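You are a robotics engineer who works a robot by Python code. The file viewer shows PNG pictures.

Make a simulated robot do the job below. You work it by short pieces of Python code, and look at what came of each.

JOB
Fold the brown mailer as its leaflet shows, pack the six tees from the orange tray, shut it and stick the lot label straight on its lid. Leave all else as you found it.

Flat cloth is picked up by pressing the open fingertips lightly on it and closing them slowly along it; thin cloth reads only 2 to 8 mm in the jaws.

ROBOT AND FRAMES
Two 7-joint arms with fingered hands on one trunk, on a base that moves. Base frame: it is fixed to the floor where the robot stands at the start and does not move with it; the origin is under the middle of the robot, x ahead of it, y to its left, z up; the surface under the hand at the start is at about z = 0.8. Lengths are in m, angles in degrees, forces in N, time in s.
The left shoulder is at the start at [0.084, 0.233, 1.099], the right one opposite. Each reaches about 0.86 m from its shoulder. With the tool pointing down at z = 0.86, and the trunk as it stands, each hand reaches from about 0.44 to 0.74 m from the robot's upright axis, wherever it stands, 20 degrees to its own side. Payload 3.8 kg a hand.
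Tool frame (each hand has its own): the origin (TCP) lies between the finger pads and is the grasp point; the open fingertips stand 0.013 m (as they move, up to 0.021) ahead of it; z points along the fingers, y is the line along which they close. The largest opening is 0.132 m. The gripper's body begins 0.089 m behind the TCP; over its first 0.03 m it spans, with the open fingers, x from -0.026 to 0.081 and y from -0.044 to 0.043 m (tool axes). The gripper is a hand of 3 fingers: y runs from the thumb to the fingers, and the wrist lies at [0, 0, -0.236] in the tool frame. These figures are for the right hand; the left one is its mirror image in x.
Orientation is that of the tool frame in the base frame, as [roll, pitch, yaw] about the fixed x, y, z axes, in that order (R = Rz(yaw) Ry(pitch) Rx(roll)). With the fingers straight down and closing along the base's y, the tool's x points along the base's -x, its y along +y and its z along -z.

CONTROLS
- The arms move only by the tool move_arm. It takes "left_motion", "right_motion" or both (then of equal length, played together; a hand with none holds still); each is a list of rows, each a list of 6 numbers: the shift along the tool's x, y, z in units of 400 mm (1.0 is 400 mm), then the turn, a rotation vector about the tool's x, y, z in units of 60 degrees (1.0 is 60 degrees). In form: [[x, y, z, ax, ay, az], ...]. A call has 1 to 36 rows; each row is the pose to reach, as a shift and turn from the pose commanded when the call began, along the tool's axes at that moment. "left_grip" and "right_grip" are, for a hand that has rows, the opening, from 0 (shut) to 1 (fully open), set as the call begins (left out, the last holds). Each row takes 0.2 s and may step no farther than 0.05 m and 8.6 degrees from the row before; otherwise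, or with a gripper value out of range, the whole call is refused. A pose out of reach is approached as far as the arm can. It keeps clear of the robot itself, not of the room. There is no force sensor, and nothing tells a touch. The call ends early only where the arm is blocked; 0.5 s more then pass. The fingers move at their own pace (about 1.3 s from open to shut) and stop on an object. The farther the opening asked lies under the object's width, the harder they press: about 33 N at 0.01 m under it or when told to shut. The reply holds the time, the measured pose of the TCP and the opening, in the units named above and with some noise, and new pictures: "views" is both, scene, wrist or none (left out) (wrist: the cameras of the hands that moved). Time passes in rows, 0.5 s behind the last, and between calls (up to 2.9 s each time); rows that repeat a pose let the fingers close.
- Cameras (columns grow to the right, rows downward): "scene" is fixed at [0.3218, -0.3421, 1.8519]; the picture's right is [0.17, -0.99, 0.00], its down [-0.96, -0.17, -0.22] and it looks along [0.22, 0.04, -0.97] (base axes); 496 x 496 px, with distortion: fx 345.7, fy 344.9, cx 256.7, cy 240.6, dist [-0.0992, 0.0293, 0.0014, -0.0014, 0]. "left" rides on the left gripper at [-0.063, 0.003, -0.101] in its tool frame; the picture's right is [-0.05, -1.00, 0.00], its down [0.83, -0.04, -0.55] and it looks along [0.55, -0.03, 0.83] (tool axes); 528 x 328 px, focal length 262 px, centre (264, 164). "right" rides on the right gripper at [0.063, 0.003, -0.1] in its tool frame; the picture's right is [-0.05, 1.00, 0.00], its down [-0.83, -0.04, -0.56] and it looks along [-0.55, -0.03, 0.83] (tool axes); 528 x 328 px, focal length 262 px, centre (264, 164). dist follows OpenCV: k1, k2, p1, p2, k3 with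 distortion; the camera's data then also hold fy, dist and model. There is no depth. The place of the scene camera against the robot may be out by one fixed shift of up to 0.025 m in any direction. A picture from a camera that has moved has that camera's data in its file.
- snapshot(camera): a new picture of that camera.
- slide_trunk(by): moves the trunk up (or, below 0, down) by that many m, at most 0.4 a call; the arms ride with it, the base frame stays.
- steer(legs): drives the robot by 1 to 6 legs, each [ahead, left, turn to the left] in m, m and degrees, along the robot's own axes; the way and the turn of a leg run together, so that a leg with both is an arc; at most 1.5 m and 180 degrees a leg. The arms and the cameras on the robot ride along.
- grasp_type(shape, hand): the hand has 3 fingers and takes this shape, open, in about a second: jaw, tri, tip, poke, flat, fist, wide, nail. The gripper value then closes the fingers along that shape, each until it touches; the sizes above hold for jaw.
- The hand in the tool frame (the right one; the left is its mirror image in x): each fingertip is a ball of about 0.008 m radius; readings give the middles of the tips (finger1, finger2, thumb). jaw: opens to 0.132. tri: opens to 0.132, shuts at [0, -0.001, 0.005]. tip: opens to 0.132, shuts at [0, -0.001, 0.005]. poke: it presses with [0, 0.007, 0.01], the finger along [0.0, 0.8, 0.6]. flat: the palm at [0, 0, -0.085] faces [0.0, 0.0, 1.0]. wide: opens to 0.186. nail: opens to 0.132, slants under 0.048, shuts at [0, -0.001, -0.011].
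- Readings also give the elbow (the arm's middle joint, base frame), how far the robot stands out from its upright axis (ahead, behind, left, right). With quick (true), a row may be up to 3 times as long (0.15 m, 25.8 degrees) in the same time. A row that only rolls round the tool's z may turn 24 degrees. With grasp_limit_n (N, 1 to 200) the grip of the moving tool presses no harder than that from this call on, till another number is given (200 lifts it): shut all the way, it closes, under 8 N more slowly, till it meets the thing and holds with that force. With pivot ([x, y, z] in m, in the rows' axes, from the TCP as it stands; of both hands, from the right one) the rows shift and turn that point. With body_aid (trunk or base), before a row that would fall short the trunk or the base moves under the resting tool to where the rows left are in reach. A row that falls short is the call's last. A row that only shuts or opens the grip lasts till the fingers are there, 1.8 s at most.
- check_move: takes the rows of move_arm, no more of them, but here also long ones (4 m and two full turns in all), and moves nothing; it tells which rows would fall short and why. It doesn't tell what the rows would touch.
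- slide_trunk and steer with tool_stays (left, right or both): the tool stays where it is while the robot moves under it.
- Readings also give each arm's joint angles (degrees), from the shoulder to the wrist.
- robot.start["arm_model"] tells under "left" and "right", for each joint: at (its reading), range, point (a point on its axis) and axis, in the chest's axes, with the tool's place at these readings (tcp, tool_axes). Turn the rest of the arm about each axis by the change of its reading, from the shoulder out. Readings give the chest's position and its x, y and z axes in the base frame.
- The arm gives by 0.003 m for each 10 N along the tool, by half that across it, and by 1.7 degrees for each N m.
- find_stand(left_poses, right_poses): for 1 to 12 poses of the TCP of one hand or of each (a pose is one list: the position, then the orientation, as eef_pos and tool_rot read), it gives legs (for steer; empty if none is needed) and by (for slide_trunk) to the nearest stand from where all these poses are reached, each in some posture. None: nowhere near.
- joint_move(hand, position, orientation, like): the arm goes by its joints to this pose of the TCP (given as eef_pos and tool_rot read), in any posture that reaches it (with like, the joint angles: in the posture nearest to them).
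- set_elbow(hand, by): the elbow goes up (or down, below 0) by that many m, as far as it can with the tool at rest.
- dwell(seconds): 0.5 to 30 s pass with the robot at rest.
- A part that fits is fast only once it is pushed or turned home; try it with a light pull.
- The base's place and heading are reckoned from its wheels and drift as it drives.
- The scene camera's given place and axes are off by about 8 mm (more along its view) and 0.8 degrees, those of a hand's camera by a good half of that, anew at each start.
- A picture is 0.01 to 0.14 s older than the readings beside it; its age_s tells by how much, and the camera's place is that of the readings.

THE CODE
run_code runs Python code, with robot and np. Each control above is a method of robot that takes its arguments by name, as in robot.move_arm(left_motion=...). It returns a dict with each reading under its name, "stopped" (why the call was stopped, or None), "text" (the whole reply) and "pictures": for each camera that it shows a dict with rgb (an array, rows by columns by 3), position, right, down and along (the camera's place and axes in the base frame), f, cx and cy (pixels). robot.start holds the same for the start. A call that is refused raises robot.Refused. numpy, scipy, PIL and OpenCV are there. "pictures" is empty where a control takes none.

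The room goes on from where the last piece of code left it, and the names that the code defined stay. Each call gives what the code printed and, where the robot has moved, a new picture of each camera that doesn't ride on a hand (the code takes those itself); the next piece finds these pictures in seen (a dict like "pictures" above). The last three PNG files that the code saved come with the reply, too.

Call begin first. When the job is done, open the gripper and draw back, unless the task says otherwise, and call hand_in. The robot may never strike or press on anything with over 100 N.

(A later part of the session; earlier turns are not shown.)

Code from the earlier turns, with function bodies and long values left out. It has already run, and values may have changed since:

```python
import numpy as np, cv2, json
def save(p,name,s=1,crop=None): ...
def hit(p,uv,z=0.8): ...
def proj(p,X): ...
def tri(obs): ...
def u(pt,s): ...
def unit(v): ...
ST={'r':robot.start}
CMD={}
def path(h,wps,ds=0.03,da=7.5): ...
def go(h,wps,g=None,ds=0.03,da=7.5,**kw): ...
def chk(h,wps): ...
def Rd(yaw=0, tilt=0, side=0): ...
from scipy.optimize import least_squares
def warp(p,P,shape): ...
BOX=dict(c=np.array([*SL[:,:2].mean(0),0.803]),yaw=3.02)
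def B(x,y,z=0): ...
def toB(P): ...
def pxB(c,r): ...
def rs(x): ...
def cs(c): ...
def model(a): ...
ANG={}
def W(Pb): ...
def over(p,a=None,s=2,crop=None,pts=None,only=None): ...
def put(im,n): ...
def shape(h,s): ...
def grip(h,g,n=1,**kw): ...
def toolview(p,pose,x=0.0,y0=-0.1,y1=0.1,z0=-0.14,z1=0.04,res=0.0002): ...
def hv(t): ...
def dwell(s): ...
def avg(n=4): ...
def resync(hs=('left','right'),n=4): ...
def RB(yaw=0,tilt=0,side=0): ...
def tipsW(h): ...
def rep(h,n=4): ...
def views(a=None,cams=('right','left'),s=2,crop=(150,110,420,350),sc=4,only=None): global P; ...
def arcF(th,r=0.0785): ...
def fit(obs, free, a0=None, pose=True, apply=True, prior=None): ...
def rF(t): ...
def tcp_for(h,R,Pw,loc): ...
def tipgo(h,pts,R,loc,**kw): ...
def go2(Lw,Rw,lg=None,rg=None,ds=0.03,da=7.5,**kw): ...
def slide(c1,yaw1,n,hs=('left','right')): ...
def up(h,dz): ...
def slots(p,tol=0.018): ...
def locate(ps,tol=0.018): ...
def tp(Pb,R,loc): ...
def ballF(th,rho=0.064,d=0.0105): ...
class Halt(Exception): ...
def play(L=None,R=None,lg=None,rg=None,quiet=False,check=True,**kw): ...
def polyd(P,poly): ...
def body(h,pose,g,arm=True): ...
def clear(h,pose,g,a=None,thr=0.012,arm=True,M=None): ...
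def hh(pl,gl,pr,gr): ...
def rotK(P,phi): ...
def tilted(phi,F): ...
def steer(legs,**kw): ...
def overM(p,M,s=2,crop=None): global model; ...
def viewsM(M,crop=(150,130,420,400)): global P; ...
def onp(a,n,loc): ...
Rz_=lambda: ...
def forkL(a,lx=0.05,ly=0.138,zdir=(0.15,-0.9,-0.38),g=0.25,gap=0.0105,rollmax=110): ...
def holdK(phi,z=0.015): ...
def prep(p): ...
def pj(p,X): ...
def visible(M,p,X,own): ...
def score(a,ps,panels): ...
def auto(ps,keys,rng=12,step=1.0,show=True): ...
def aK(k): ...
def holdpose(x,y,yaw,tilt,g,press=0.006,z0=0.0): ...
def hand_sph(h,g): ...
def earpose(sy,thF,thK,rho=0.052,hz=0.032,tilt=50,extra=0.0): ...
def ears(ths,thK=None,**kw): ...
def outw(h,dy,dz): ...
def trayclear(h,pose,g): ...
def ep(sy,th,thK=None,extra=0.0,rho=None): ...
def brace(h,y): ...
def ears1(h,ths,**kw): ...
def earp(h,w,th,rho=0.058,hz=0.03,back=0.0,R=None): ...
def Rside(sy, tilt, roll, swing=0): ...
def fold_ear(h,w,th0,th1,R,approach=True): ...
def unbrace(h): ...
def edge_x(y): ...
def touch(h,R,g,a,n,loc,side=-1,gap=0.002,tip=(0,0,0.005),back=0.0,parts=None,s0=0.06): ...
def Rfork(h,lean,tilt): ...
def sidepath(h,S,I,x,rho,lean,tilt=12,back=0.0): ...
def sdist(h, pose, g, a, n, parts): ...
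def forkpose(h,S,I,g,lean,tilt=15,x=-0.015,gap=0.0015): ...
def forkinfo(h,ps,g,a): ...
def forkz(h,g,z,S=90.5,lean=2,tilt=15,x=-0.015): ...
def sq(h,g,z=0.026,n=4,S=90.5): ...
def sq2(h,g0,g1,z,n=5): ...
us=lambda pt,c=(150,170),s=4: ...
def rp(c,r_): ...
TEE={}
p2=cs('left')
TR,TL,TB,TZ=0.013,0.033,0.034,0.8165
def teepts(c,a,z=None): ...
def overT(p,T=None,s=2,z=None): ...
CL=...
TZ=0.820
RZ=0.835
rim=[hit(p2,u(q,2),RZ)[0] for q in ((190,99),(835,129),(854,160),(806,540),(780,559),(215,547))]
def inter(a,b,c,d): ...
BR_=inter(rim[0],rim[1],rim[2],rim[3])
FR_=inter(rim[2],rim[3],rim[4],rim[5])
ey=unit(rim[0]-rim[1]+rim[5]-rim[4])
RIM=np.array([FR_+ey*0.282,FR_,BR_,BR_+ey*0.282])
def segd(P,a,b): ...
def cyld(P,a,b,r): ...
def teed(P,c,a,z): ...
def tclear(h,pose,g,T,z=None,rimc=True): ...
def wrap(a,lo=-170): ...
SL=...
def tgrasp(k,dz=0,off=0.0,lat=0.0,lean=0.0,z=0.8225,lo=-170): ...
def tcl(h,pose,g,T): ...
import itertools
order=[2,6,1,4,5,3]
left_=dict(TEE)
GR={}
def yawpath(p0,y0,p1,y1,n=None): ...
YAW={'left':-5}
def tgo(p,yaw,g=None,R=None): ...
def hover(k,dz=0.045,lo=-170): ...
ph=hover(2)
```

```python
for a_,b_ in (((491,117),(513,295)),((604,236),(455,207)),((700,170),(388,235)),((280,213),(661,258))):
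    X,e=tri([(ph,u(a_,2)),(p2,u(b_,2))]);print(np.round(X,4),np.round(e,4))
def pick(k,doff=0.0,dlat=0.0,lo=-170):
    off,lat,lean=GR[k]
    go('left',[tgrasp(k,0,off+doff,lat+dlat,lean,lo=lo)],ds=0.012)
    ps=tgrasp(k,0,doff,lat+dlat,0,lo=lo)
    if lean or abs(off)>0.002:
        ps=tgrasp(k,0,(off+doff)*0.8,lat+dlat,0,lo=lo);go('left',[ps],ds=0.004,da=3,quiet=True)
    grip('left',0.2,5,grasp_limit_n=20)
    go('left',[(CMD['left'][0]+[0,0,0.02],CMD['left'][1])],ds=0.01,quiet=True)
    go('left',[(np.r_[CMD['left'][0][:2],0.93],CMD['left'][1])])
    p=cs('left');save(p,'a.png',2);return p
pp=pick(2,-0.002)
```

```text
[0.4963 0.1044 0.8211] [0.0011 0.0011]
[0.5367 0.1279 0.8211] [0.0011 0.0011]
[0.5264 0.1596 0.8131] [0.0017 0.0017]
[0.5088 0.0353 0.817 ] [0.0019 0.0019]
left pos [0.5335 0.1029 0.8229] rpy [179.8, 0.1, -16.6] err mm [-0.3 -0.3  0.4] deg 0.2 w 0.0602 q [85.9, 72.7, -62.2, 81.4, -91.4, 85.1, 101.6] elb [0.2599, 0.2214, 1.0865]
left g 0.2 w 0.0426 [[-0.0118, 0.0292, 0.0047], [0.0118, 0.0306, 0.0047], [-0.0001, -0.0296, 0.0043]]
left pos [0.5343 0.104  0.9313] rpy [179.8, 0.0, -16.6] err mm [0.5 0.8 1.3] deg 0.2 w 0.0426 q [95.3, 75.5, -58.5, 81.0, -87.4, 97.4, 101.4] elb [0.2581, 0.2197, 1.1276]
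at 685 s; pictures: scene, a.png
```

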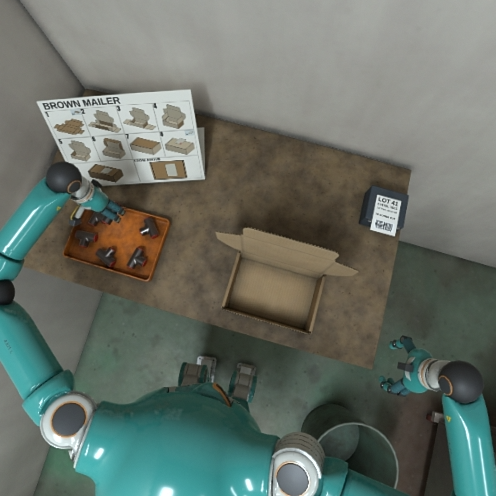

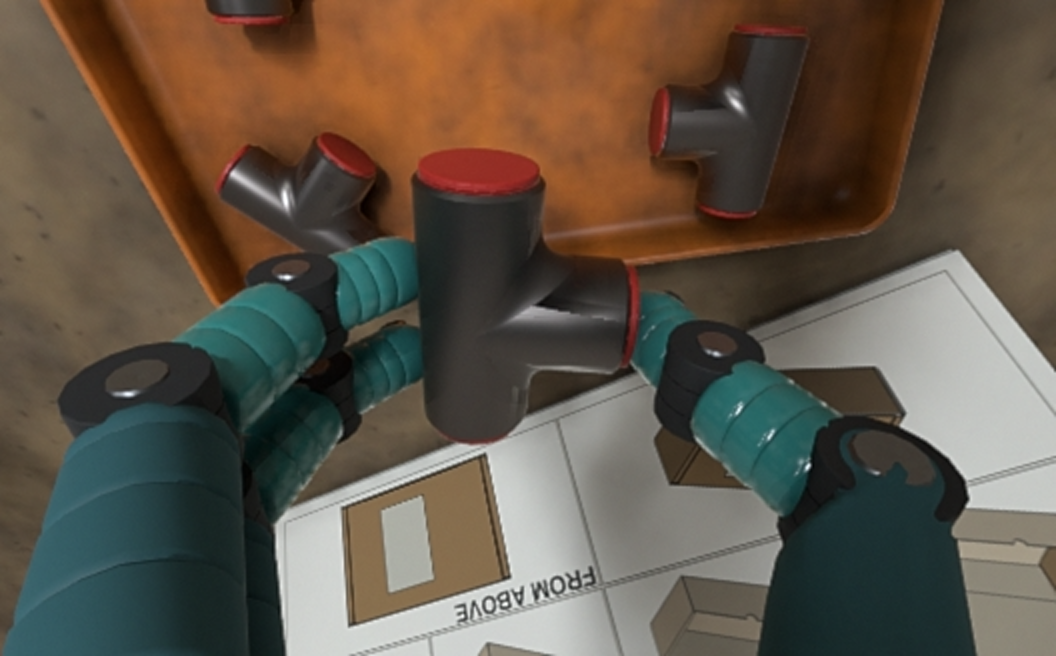

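```python
def carry(slot,z=0.0185,yawoff=0):
    x,y,yw=SL[slot];yw=yw+BOX['yaw']
    tgo(B(-0.035,0.27,0.135),yw)
    wp=[(B(x-0.005,y,0.135),Rd(yw)),(B(x,y,0.05),Rd(yw))]
    m=[clear('left',q,0.36,thr=0.006) for q in path('left',wp,0.03,8)]
    assert not any(m),m
    go('left',wp,quiet=True)
    go('left',[(B(x,y,z),Rd(yw))],ds=0.008)
    grip('left',0.41,3)
    go('left',[(B(x,y,0.056),Rd(yw))],ds=0.012,quiet=True)
def pushback(slot,xe=0.080-0.047-0.0165-0.0015):
    x,y,yw=SL[slot];R=RB(yw);x0=x-0.0235-0.0165-0.006
    grip('left',0.03,3)
    wp=[(B(x0,y,0.056),R),(B(x0,y,0.019),R)]
    print(clear('left',wp[-1],0.03,thr=0.01))
    go('left',wp,ds=0.015,quiet=True)
    go('left',[(B(xe,y,0.019),R)],ds=0.008)
    go('left',[(B(xe-0.008,y,0.022),R)],quiet=True)
    go('left',[(B(-0.01,y,0.135),R)],quiet=True)
SL['bR']=(0.004,-0.070,90);SL['bL']=(0.004,0.070,90)
carry('bR')
put(over(cs('left'),ANG,2),'a.png')
C,r,t=hand_sph('left',0.03);print([ (np.round(c,4),tt) for c,tt in zip(C,t) if tt=='t3'])
```

```text
left pos [ 0.4005 -0.4656  0.8214] rpy [-179.9, 0.3, -95.0] err mm [ 0.6  1.6 -0.1] deg 0.3 w 0.0256 q [112.6, -0.1, -74.8, 59.0, -96.1, 87.5, 77.0] elb [0.3305, -0.1759, 1.0718]
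left g 0.41 w 0.0534 [[-0.012, 0.0352, 0.0055], [0.0117, 0.0358, 0.006], [0.0003, -0.0359, 0.0038]]
[(array([ 0.    , -0.019 , -0.0152]), 't3'), (array([ 0.    , -0.016 , -0.0105]), 't3'), (array([ 0.    , -0.0131, -0.0058]), 't3'), (array([ 0.    , -0.0102, -0.0011]), 't3'), (array([ 0.    , -0.0073,  0.0035]), 't3')]
at 695 s; pictures: scene, a.png
```

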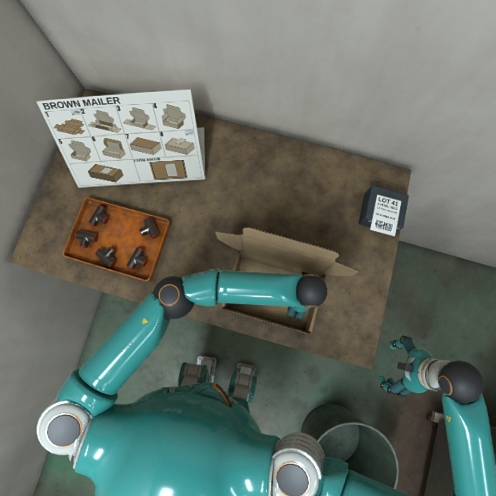

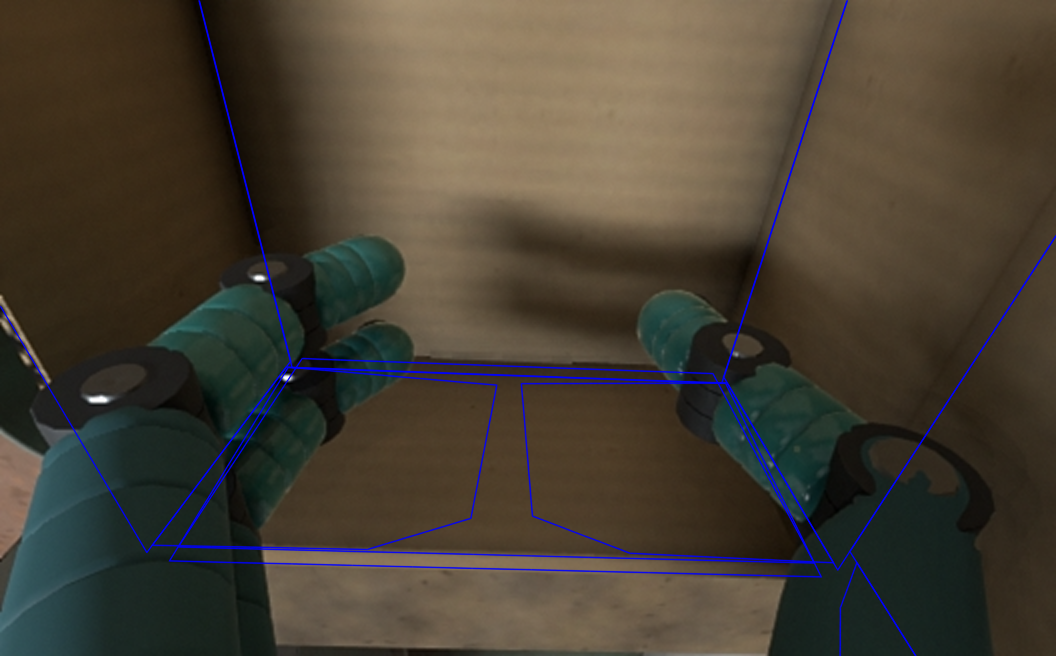

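```python
go('left',[(B(-0.01,-0.07,0.16),RB(90))])
p=cs('left');save(p,'a.png',2)
go('left',[(B(-0.09,0.22,0.20),RB(90))])
p=cs('left');save(p,'b.png',2)
save(cs('scene'),'c.png',3,(40,150,400,470))
```

```text
left pos [ 0.3865 -0.4656  0.9628] rpy [-179.9, 0.2, -94.9] err mm [ 0.6  0.3 -0.2] deg 0.3 w 0.0534 q [125.3, 3.8, -65.9, 61.5, -87.6, 98.7, 79.7] elb [0.3268, -0.1803, 1.1545]
left pos [ 0.3306 -0.172   1.0029] rpy [-179.8, 0.2, -95.0] err mm [-1.5 -2.1 -0.1] deg 0.3 w 0.0534 q [115.9, 58.2, -60.2, 123.7, -70.4, 99.0, 89.1] elb [0.3272, 0.1226, 1.1873]
at 699 s; pictures: scene, a.png, b.png, c.png
```

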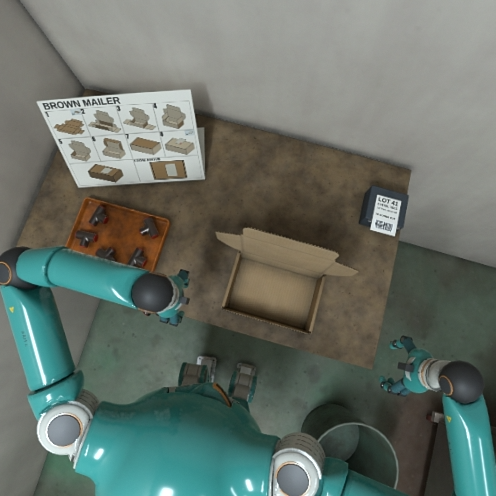

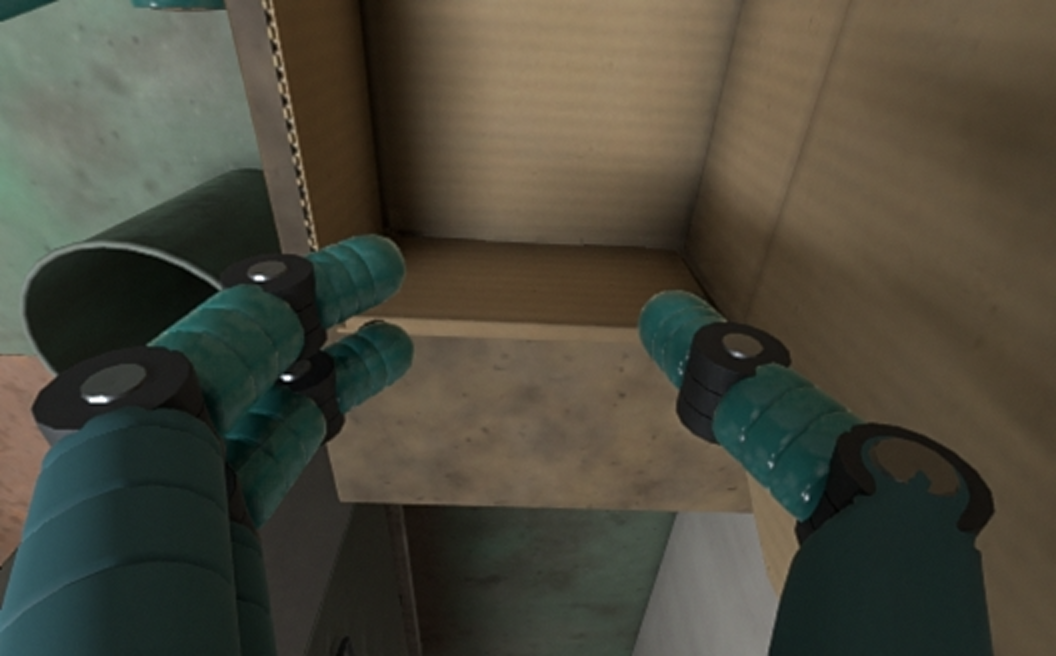

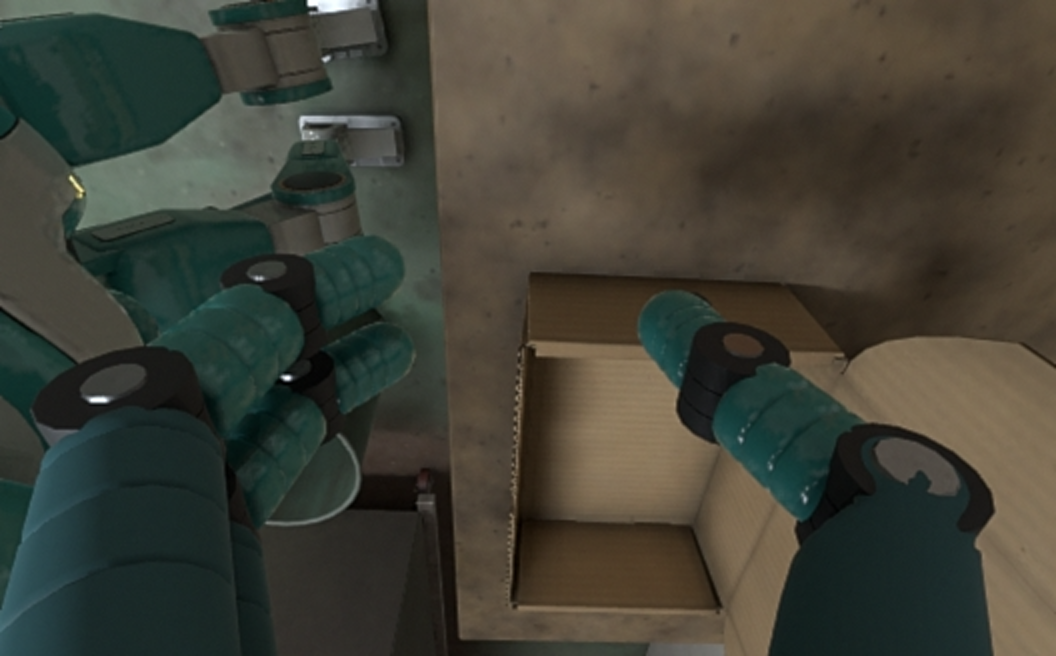

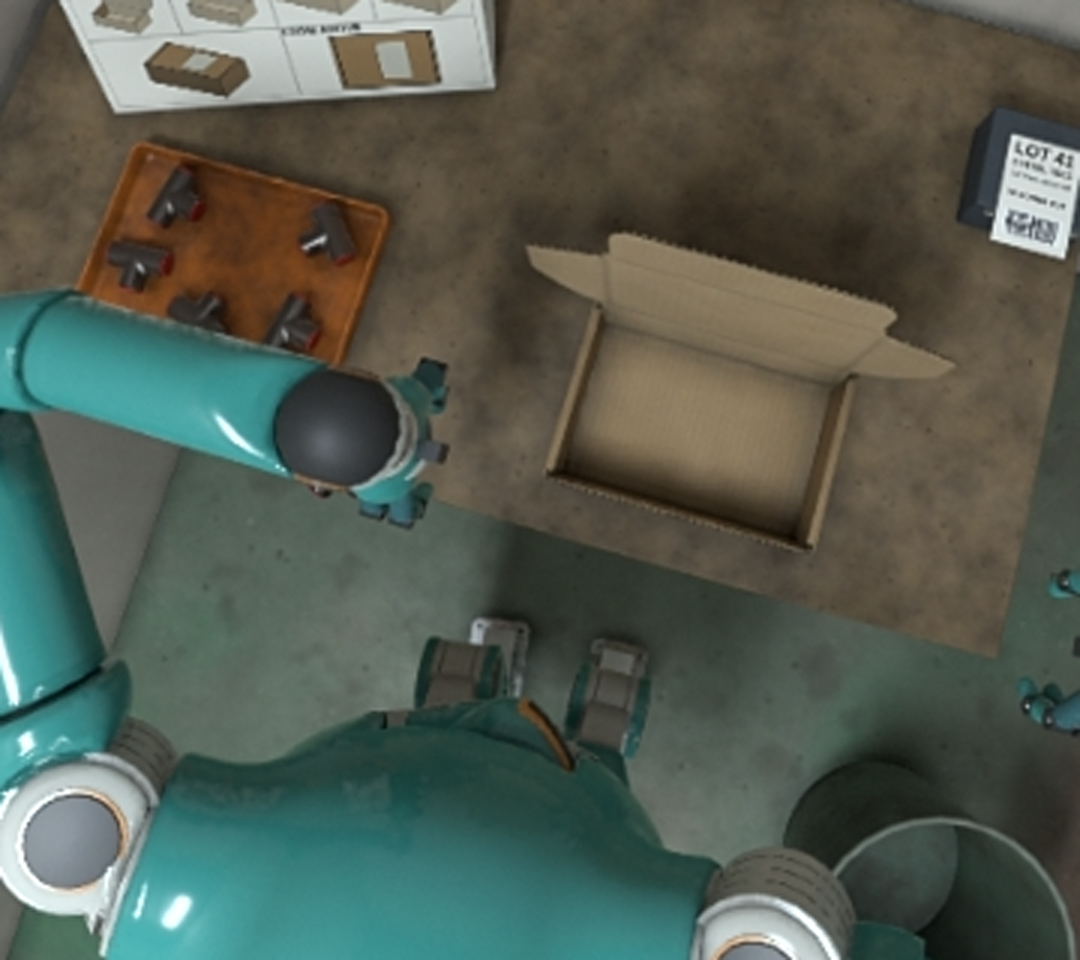

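```python
go('left',[(np.array([0.36,-0.30,1.08]),Rd(0,0))]);YAW['left']=0
s=cs('scene');save(s,'c.png',3,(0,150,330,480))
p=cs('left');save(p,'a.png',2)
```

```text
left pos [ 0.3589 -0.3002  1.079 ] rpy [179.8, -0.1, 180.0] err mm [-1.1 -0.2 -1. ] deg 0.2 w 0.0534 q [133.0, 36.8, -65.3, 94.9, -66.4, 102.4, 1.9] elb [0.3408, -0.0103, 1.241]
at 701 s; pictures: scene, c.png, a.png
```

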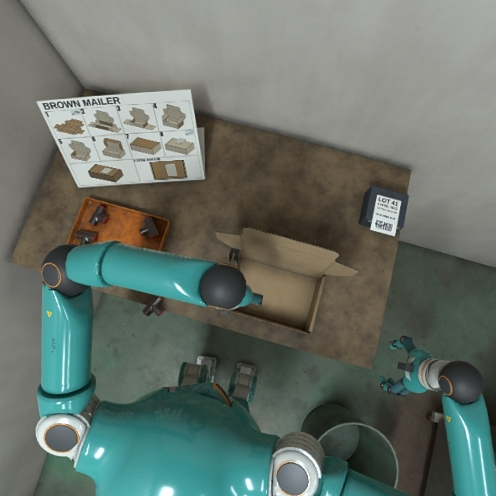

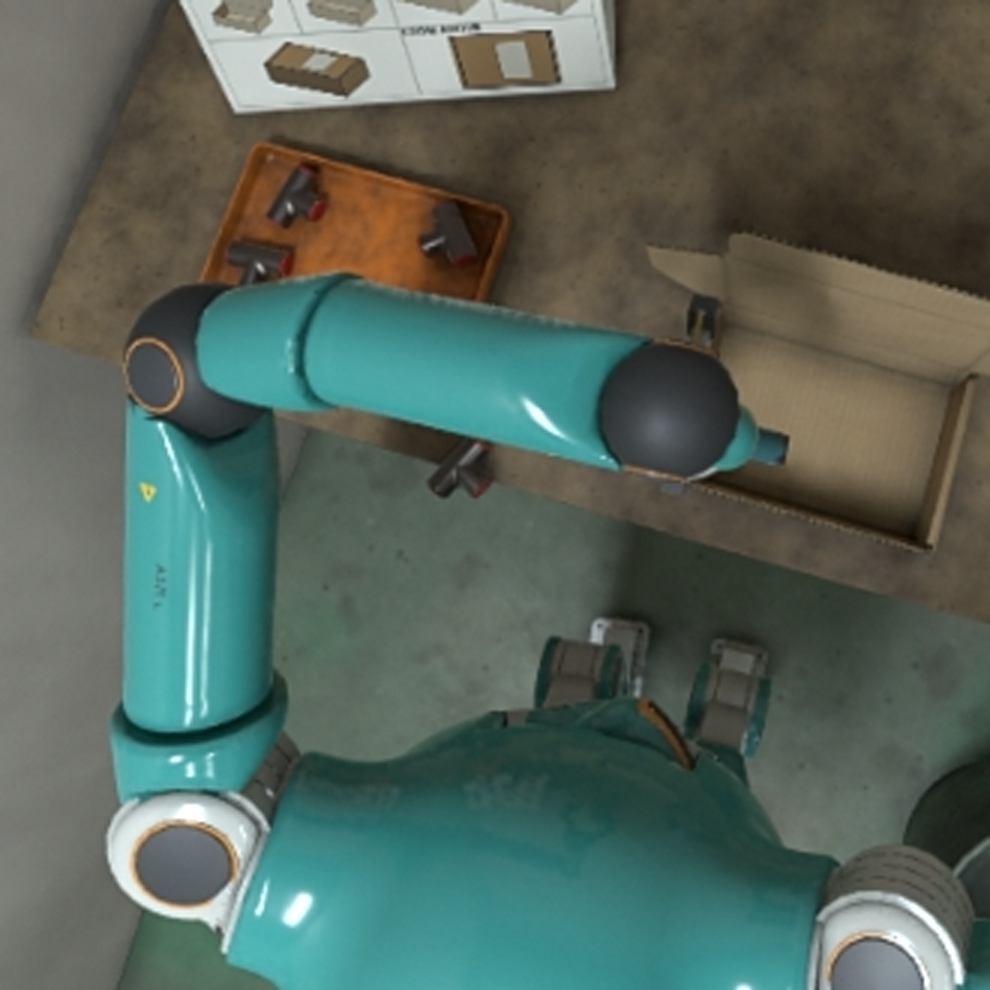

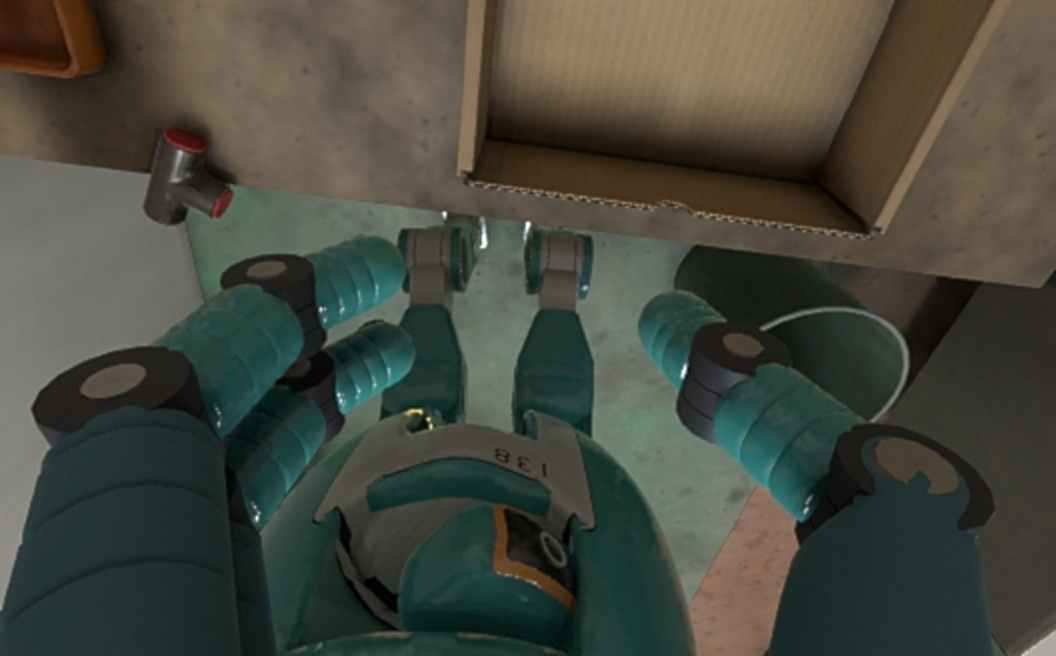

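```python
pa=p
go('left',[(np.array([0.36,-0.08,0.99]),Rd(0,0)),(np.array([0.33,-0.06,0.91]),Rd(0,0))],g=0.8,ds=0.025)
pb=cs('left');save(pb,'b.png',2)
save(pa,'a.png',6,(50,40,160,140))
print(np.round(hit(pa,u((187,139),2),0.813),4),np.round(hit(pa,u((222,202),2),0.813),4),np.round(hit(pa,u((100,166),2),0.8),4),np.round(hit(pa,u((300,194),2),0.8),4))
```

```text
left pos [ 0.329  -0.0573  0.9108] rpy [179.8, 0.0, -179.7] err mm [-1.   2.7  0.8] deg 0.4 w 0.104 q [103.5, 81.0, -66.7, 135.9, -79.7, 87.8, -10.8] elb [0.2423, 0.2271, 1.1552]
[[ 0.3243 -0.0684  0.813 ]] [[ 0.2805 -0.0798  0.813 ]] [[0.2985 0.0086 0.8   ]] [[ 0.2843 -0.1319  0.8   ]]
at 705 s; pictures: scene, b.png, a.png
```

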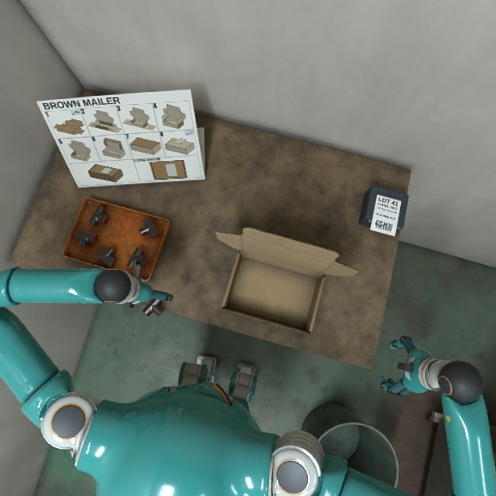

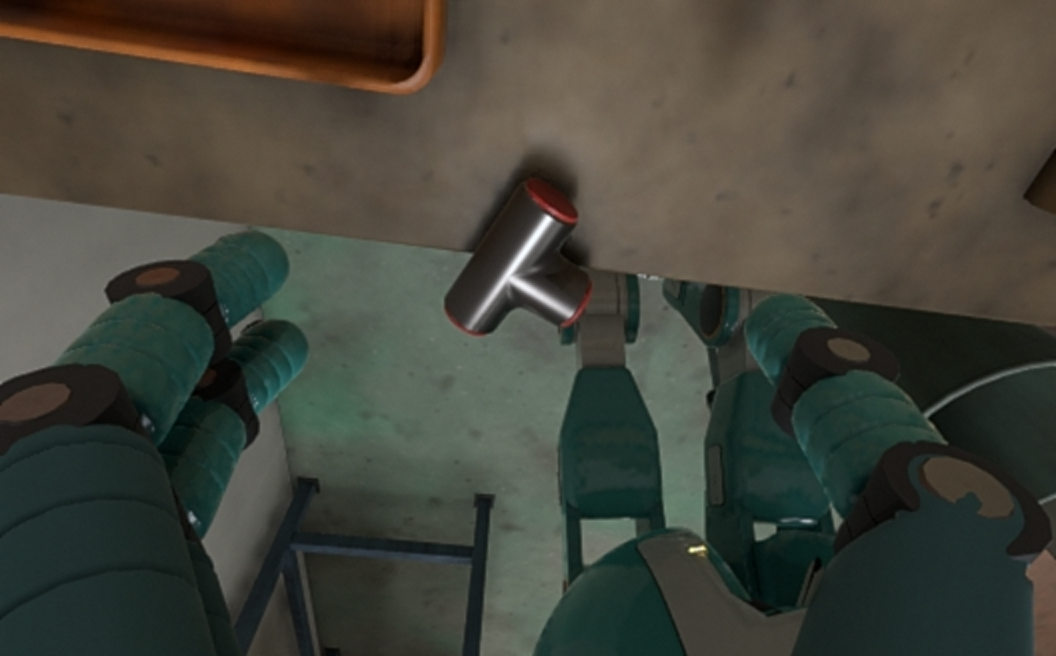

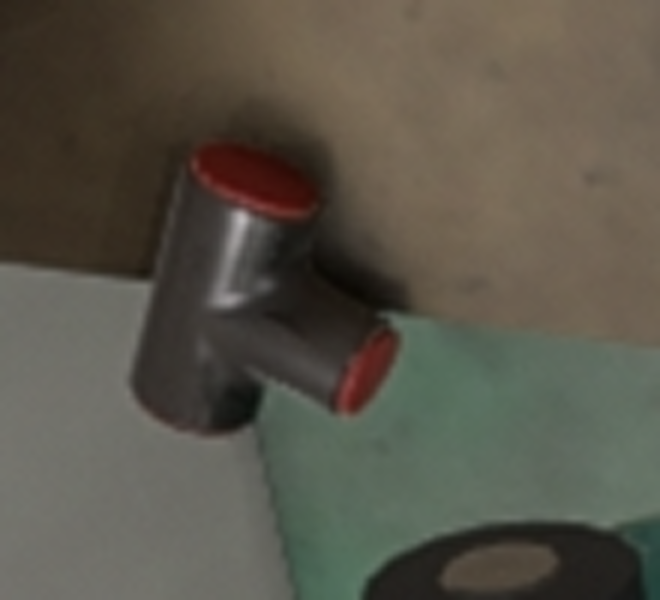

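```python
ua=lambda q:u(q,6)+np.array([50,40])
print(tri([(pa,ua((256,181))),(pb,u((552,200),2))]),tri([(pa,ua((367,371))),(pb,u((577,303),2))]))
A=hit(pb,u((552,200),2),0.813)[0];Bq=hit(pb,u((469,315),2),0.813)[0];C=hit(pb,u((577,303),2),0.813)[0]
print(np.round([A,Bq,C],4),np.linalg.norm(A-Bq))
E=[hit(pb,u(q,2),0.8)[0] for q in ((300,231),(470,252),(600,268),(720,284))];print(np.round(E,4))
c=(A+Bq)[:2]/2;d=unit((Bq-A)[:2]);n=np.array([-d[1],d[0]]);n*=np.sign(n@(C[:2]-c))
TEE[2]=[c,np.degrees(np.arctan2(n[1],n[0]))];print(TEE[2])
put(overT(pb,{2:TEE[2]},z=0.813),'a.png')
```

```text
(array([ 0.3243, -0.0677,  0.8141]), [np.float64(0.0003890655441363335), np.float64(0.0003890655441362515)]) (array([ 0.2809, -0.0817,  0.817 ]), [np.float64(0.00019865936805701237), np.float64(0.00019865936805705528)])
[[ 0.3243 -0.0678  0.813 ]
 [ 0.2697 -0.0349  0.813 ]
 [ 0.2783 -0.0823  0.813 ]] 0.06377636864338576
[[ 0.3005  0.0383  0.8   ]
 [ 0.2942 -0.0344  0.8   ]
 [ 0.2893 -0.0925  0.8   ]
 [ 0.2839 -0.1483  0.8   ]]
[array([ 0.297 , -0.0513]), np.float64(-121.03998846584432)]
at 705 s; pictures: a.png
```

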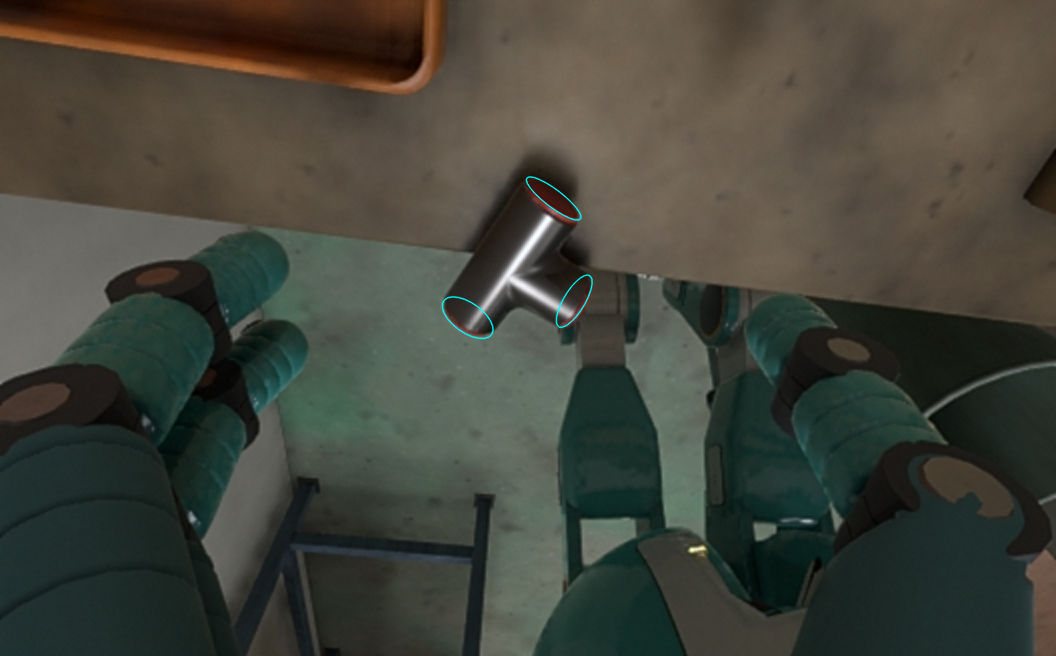

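```python
Rp_=Rd(-105,0,2)
dirv=lambda a:np.array([np.cos(np.radians(a)),np.sin(np.radians(a)),0])
THt=np.array(ST['r']['left_fingertips'][2]);print(THt)
cr=np.r_[TEE[2][0],0.8115]+dirv(TEE[2][1]-45)*0.0297
thp=lambda X:(X-Rp_@THt,Rp_)
s0=cr+dirv(TEE[2][1]-45)*0.018
for X in (s0+[0,0,0.03],s0,cr,cr+dirv(10)*0.015+dirv(-15)*0.03): print(np.round(X,4),tclear('left',thp(X),0.8,{2:TEE[2]},z=0.813),clear('left',thp(X),0.8))
tgo(thp(s0)[0]+[0,0,0.09],-105,R=Rp_)
go('left',[thp(s0+[0,0,0.035])],ds=0.015)
put(overT(cs('left'),{2:TEE[2]},z=0.813),'a.png')
```

```text
[ 0.0002 -0.0624  0.0046]
[ 0.2507 -0.0628  0.8415] {'rim': (50, 'f3')} {}
[ 0.2507 -0.0628  0.8115] {'rim': (49, 'f3')} {'table': (4, 't3')}
[ 0.2682 -0.0585  0.8115] {2: (-1, 't3'), 'rim': (46, 'f2')} {'table': (4, 't3')}
[ 0.3119 -0.0637  0.8115] {2: (-18, 't3'), 'rim': (48, 'f2')} {'table': (4, 't3')}
left pos [ 0.3086 -0.078   0.8535] rpy [177.9, -0.2, 75.2] err mm [-2.1  1.1  0.2] deg 0.3 w 0.104 q [92.3, 74.7, -66.6, 141.0, -93.9, 85.8, -107.1] elb [0.2613, 0.2166, 1.1094]
at 709 s; pictures: scene, a.png
```

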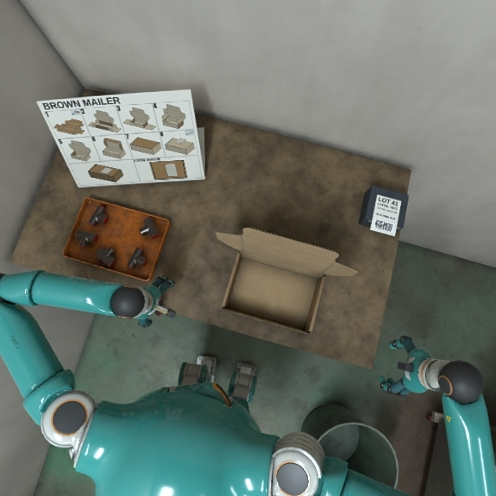

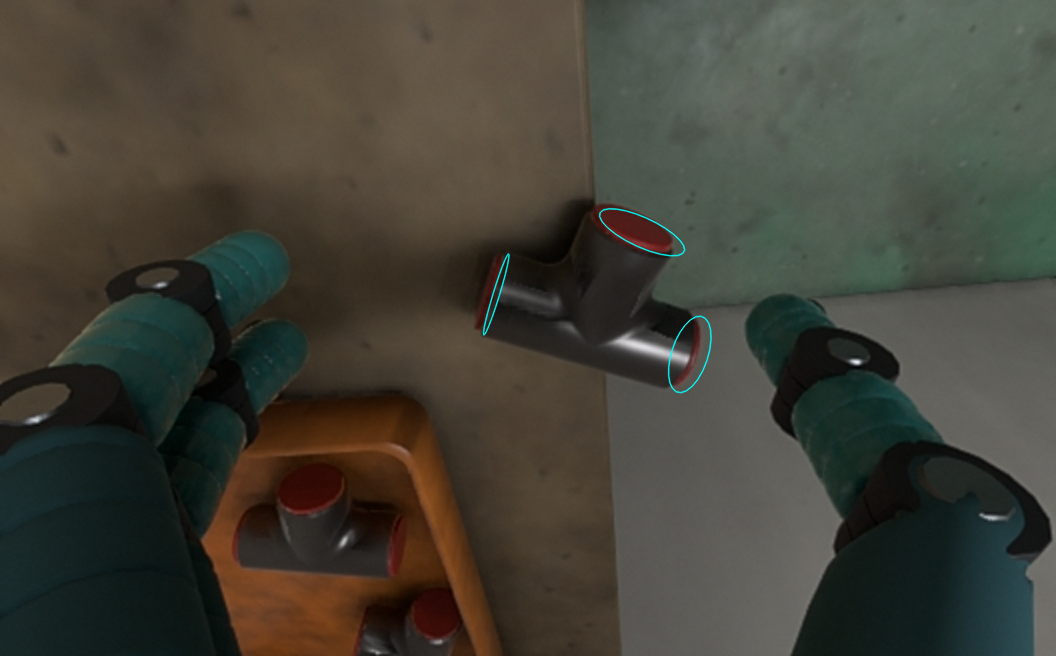

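```python
go('left',[thp(s0)],ds=0.008)
put(overT(cs('left'),{2:TEE[2]},z=0.813),'b.png')
go('left',[thp(cr+dirv(12)*0.017)],ds=0.004)
go('left',[thp(cr+dirv(12)*0.017+dirv(-12)*0.035)],ds=0.006)
go('left',[thp(cr+dirv(12)*0.010+dirv(-12)*0.035),thp(cr+dirv(12)*0.008+dirv(-12)*0.035+[0,0,0.05])],ds=0.01)
pc=cs('left');save(pc,'a.png',2)
```

```text
left pos [ 0.311  -0.0798  0.8194] rpy [177.9, -0.2, 75.2] err mm [ 0.3 -0.7  1.1] deg 0.3 w 0.104 q [88.6, 73.0, -70.7, 140.0, -100.9, 83.2, -107.0] elb [0.2634, 0.2174, 1.0901]
left pos [ 0.3454 -0.0711  0.8184] rpy [177.9, -0.2, 75.2] err mm [0.6 0.2 0.1] deg 0.3 w 0.1051 q [88.8, 73.2, -70.0, 133.3, -99.3, 82.4, -113.9] elb [0.2604, 0.2184, 1.0939]
left pos [ 0.3793 -0.0774  0.8184] rpy [178.1, -0.1, 75.1] err mm [0.2 1.1 0.1] deg 0.2 w 0.1049 q [90.0, 70.0, -69.7, 126.0, -98.2, 83.1, -118.1] elb [0.2718, 0.2061, 1.089]
left pos [ 0.3702 -0.0798  0.868 ] rpy [177.8, -0.1, 75.1] err mm [-0.1  0.6 -0.3] deg 0.2 w 0.105 q [96.0, 72.6, -67.0, 128.9, -90.6, 86.5, -116.7] elb [0.2729, 0.2085, 1.1197]
at 716 s; pictures: scene, b.png, a.png
```

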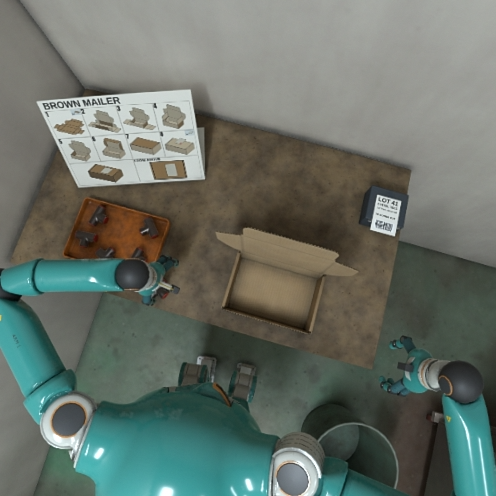

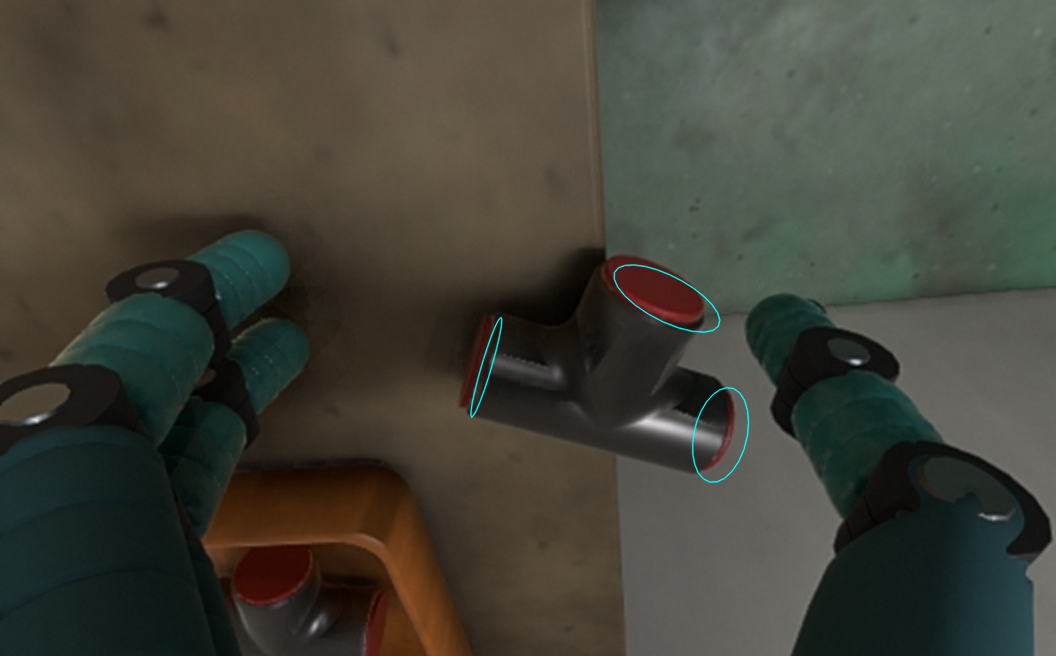

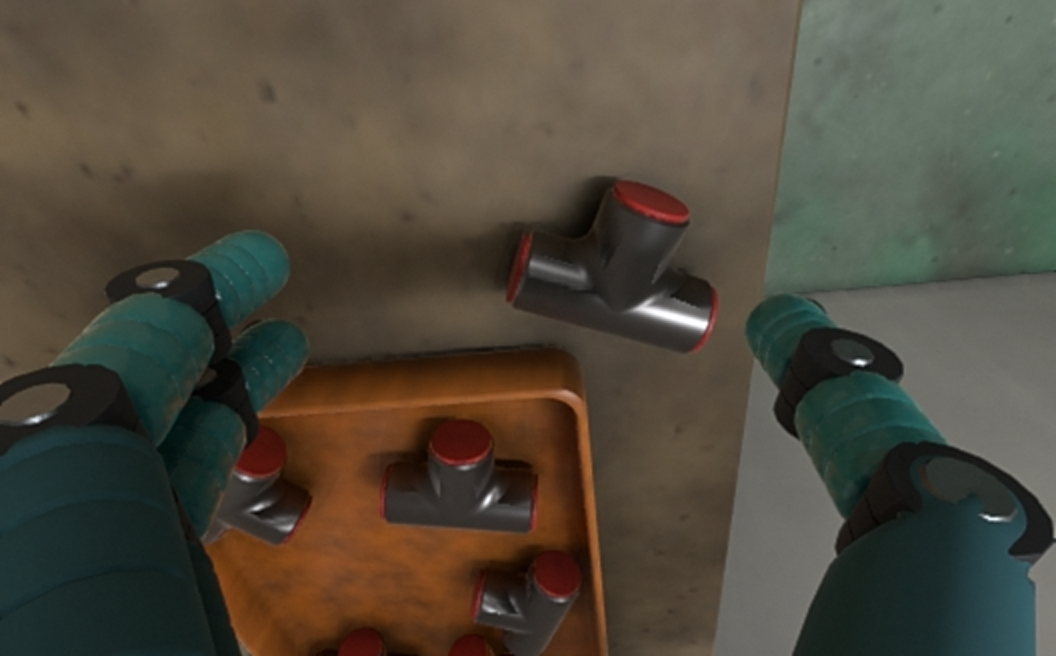

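```python
def teefrom(p,A,B_,C,z,s=2):
    A,B_,C=[hit(p,u(q,s),z)[0,:2] for q in (A,B_,C)];c=(A+B_)/2;d=unit(B_-A);n=np.array([-d[1],d[0]]);n*=np.sign(n@(C-c))
    print('tee',np.round(c,4),round(np.degrees(np.arctan2(n[1],n[0])),1),'len',round(np.linalg.norm(B_-A),4),'br',round(n@(C-c),4))
    return [c,np.degrees(np.arctan2(n[1],n[0]))]
TEE[2]=teefrom(pc,(520,267),(703,317),(651,202),0.8127)
# in-hand pose from the earlier picture
Ph=np.array([0.5343,0.104,0.9313]);Rh_=Rd(163.4)
def inhand(p,pose,near,cap):
    def rs(x):
        c=np.array([x[0],x[1],x[2]]);n=np.array([0,-np.cos(x[3]),np.sin(x[3])])
        Q=np.array([c+[-0.0325,0,0],c+n*0.033])@pose[1].T+pose[0]
        return np.r_[(proj(p,Q)-np.array([u(near,2),u(cap,2)])).ravel(),x[3]*20]
    s=least_squares(rs,[0,0.01,0.004,0]);print(np.round(s.x,4),np.round(s.fun,1))
inhand(pp,(Ph,Rh_),(479,172),(631,315))
cr=np.r_[TEE[2][0],0.8115]+dirv(TEE[2][1]-45)*0.029
go('left',[thp(cr+dirv(TEE[2][1]-45)*0.010+[0,0,0.03]),thp(cr+dirv(TEE[2][1]-45)*0.010),thp(cr),thp(cr+dirv(-25)*0.06)],ds=0.008)
go('left',[thp(cr+dirv(-25)*0.06+dirv(190)*0.008),thp(cr+dirv(-25)*0.06+dirv(190)*0.008+[0,0,0.06])],ds=0.015)
pc=cs('left');save(pc,'a.png',2)
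```

```text
tee [ 0.3486 -0.0536] -118.2 len 0.0658 br 0.0329
[-0.0051  0.0109 -0.0024  0.0719] [ 1.  -1.  -1.3  1.3  1.4]
left pos [ 0.4341 -0.1023  0.8183] rpy [177.9, -0.1, 75.1] err mm [-1.1  1.3  0. ] deg 0.2 w 0.1053 q [93.3, 62.1, -70.1, 112.7, -97.3, 84.5, -123.5] elb [0.3001, 0.1712, 1.0808]
left pos [ 0.4267 -0.1051  0.8785] rpy [177.9, 0.0, 75.1] err mm [-0.6 -0.1  0.2] deg 0.1 w 0.105 q [99.0, 64.7, -67.2, 115.3, -90.3, 89.1, -122.1] elb [0.301, 0.1722, 1.1171]
at 721 s; pictures: scene, a.png
```

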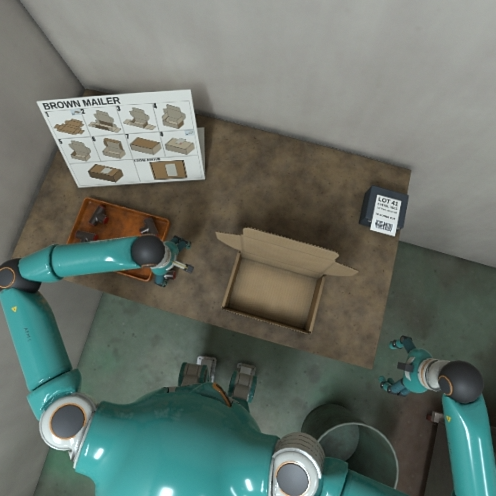

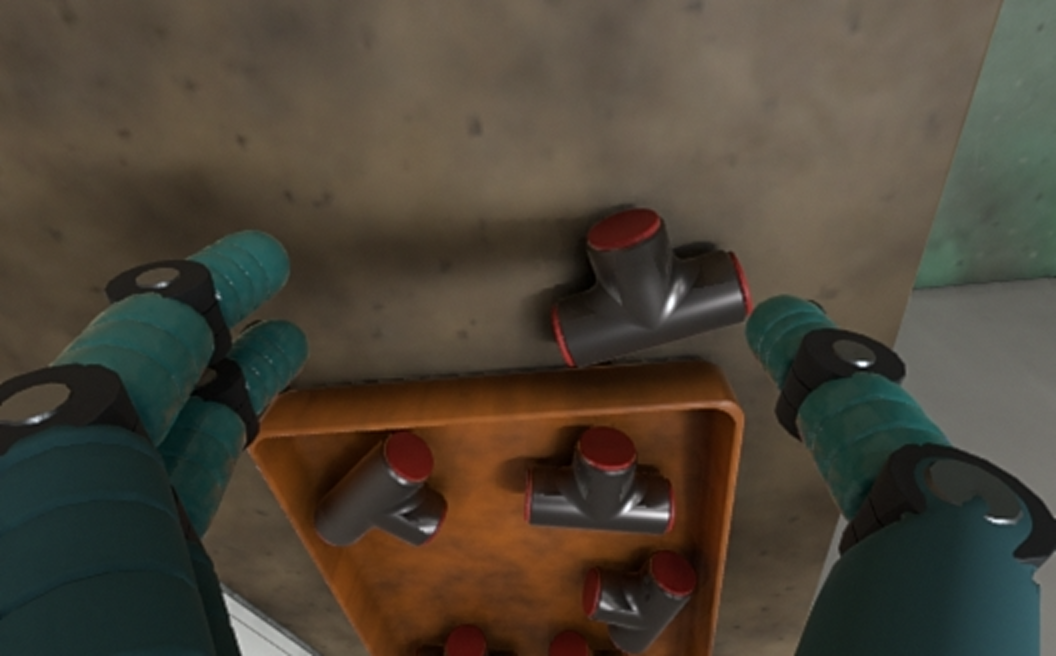

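```python
TR,TL,TB=0.0125,0.0328,0.033
TEE[2]=teefrom(pc,(564,333),(740,284),(625,229),0.8127)
for q in ((735,407),(500,419),(300,433)): print(np.round(hit(pc,u(q,2),0.835)[0],4))
for q in ((700,360),(500,370),(320,385)): print(np.round(hit(pc,u(q,2),0.80)[0],4))
print(tri([(pc,u((606,446),2)),(p2,u((735,450),2))]),tri([(pc,u((408,456),2)),(p2,u((761,274),2))]),tri([(pc,u((672,573),2)),(p2,u((539,503),2))]))
c,a=TEE[2]
for lat in (0,0.003,0.006):
    ps=(np.r_[c,0.818]+dirv(a)*lat,Rd(a,0))
    print(lat,round(a),tclear('left',ps,0.62,{2:TEE[2]},z=0.8127))
```

```text
tee [ 0.3945 -0.0613] -82.0 len 0.0657 br 0.0338
[ 0.3699 -0.0284  0.835 ]
[ 0.4552 -0.0378  0.835 ]
[ 0.5341 -0.0445  0.835 ]
[ 0.3743 -0.0238  0.8   ]
[ 0.459  -0.0341  0.8   ]
[ 0.5412 -0.0407  0.8   ]
(array([0.4176, 0.0014, 0.8186]), [np.float64(0.0013958396162717373), np.float64(0.0013958396162716093)]) (array([ 0.5029, -0.0094,  0.8203]), [np.float64(0.002243423756778005), np.float64(0.00224342375677801)]) (array([0.3965, 0.0977, 0.821 ]), [np.float64(0.0008586833194840554), np.float64(0.00085868331948413)])
0 -82 {2: (8, 'f3'), 'rim': (2, 'f2')}
0.003 -82 {2: (8, 'f3'), 'rim': (5, 'f2')}
0.006 -82 {2: (8, 'f3'), 'rim': (8, 'f2')}
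at 721 s; pictures: none, as the robot has not moved
```

```python
ps=(np.r_[c,0.8178]+dirv(a)*0.005,Rd(a,0))
go('left',[(ps[0]+[0,0,0.05],ps[1])],g=0.62);YAW['left']=a
pq=cs('left');put(overT(pq,{2:TEE[2]},z=0.8127),'c.png')
go('left',[ps],ds=0.01)
grip('left',0.0,6,grasp_limit_n=25)
i0=cs('left')
go('left',[(ps[0]+[0,0,0.008],ps[1]),(ps[0]+[0.02,-0.07,0.008],ps[1])],ds=0.01)
i1=cs('left')
dwell(8);i2=cs('left');print(ST['r']['left_width'],ST['r']['left_fingertips'])
crop=lambda p:cv2.resize(p['rgb'][60:260,130:400],None,fx=2,fy=2,interpolation=cv2.INTER_CUBIC)
put(np.vstack([np.hstack([crop(i0),crop(i1)]),np.hstack([crop(i2),crop(pq)])]),'a.png')
```

```text
left pos [ 0.3957 -0.065   0.8697] rpy [179.8, 0.0, 98.3] err mm [0.5 1.3 1.9] deg 0.4 w 0.0808 q [94.9, 72.5, -66.1, 122.2, -89.1, 87.8, -100.3] elb [0.2703, 0.2079, 1.117]
left pos [ 0.3939 -0.065   0.818 ] rpy [179.9, 0.0, 98.1] err mm [-1.3  1.3  0.2] deg 0.2 w 0.0804 q [89.7, 70.1, -68.9, 121.3, -95.9, 83.9, -100.2] elb [0.271, 0.2036, 1.0874]
left g 0.0 w 0.0527 [[-0.0122, 0.0238, 0.0043], [0.0123, 0.0407, 0.005], [0.0003, -0.0356, 0.0042]]
left pos [ 0.4157 -0.1349  0.8248] rpy [179.8, -0.1, 98.2] err mm [ 0.5  1.4 -1. ] deg 0.3 w 0.0528 q [95.6, 57.7, -70.4, 113.9, -95.6, 87.2, -94.8] elb [0.324, 0.1489, 1.0813]
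0.0521 [[-0.0124, 0.0251, 0.0048], [0.0123, 0.0407, 0.005], [0.0003, -0.0356, 0.0042]]
at 736 s; pictures: scene, c.png, a.png
```

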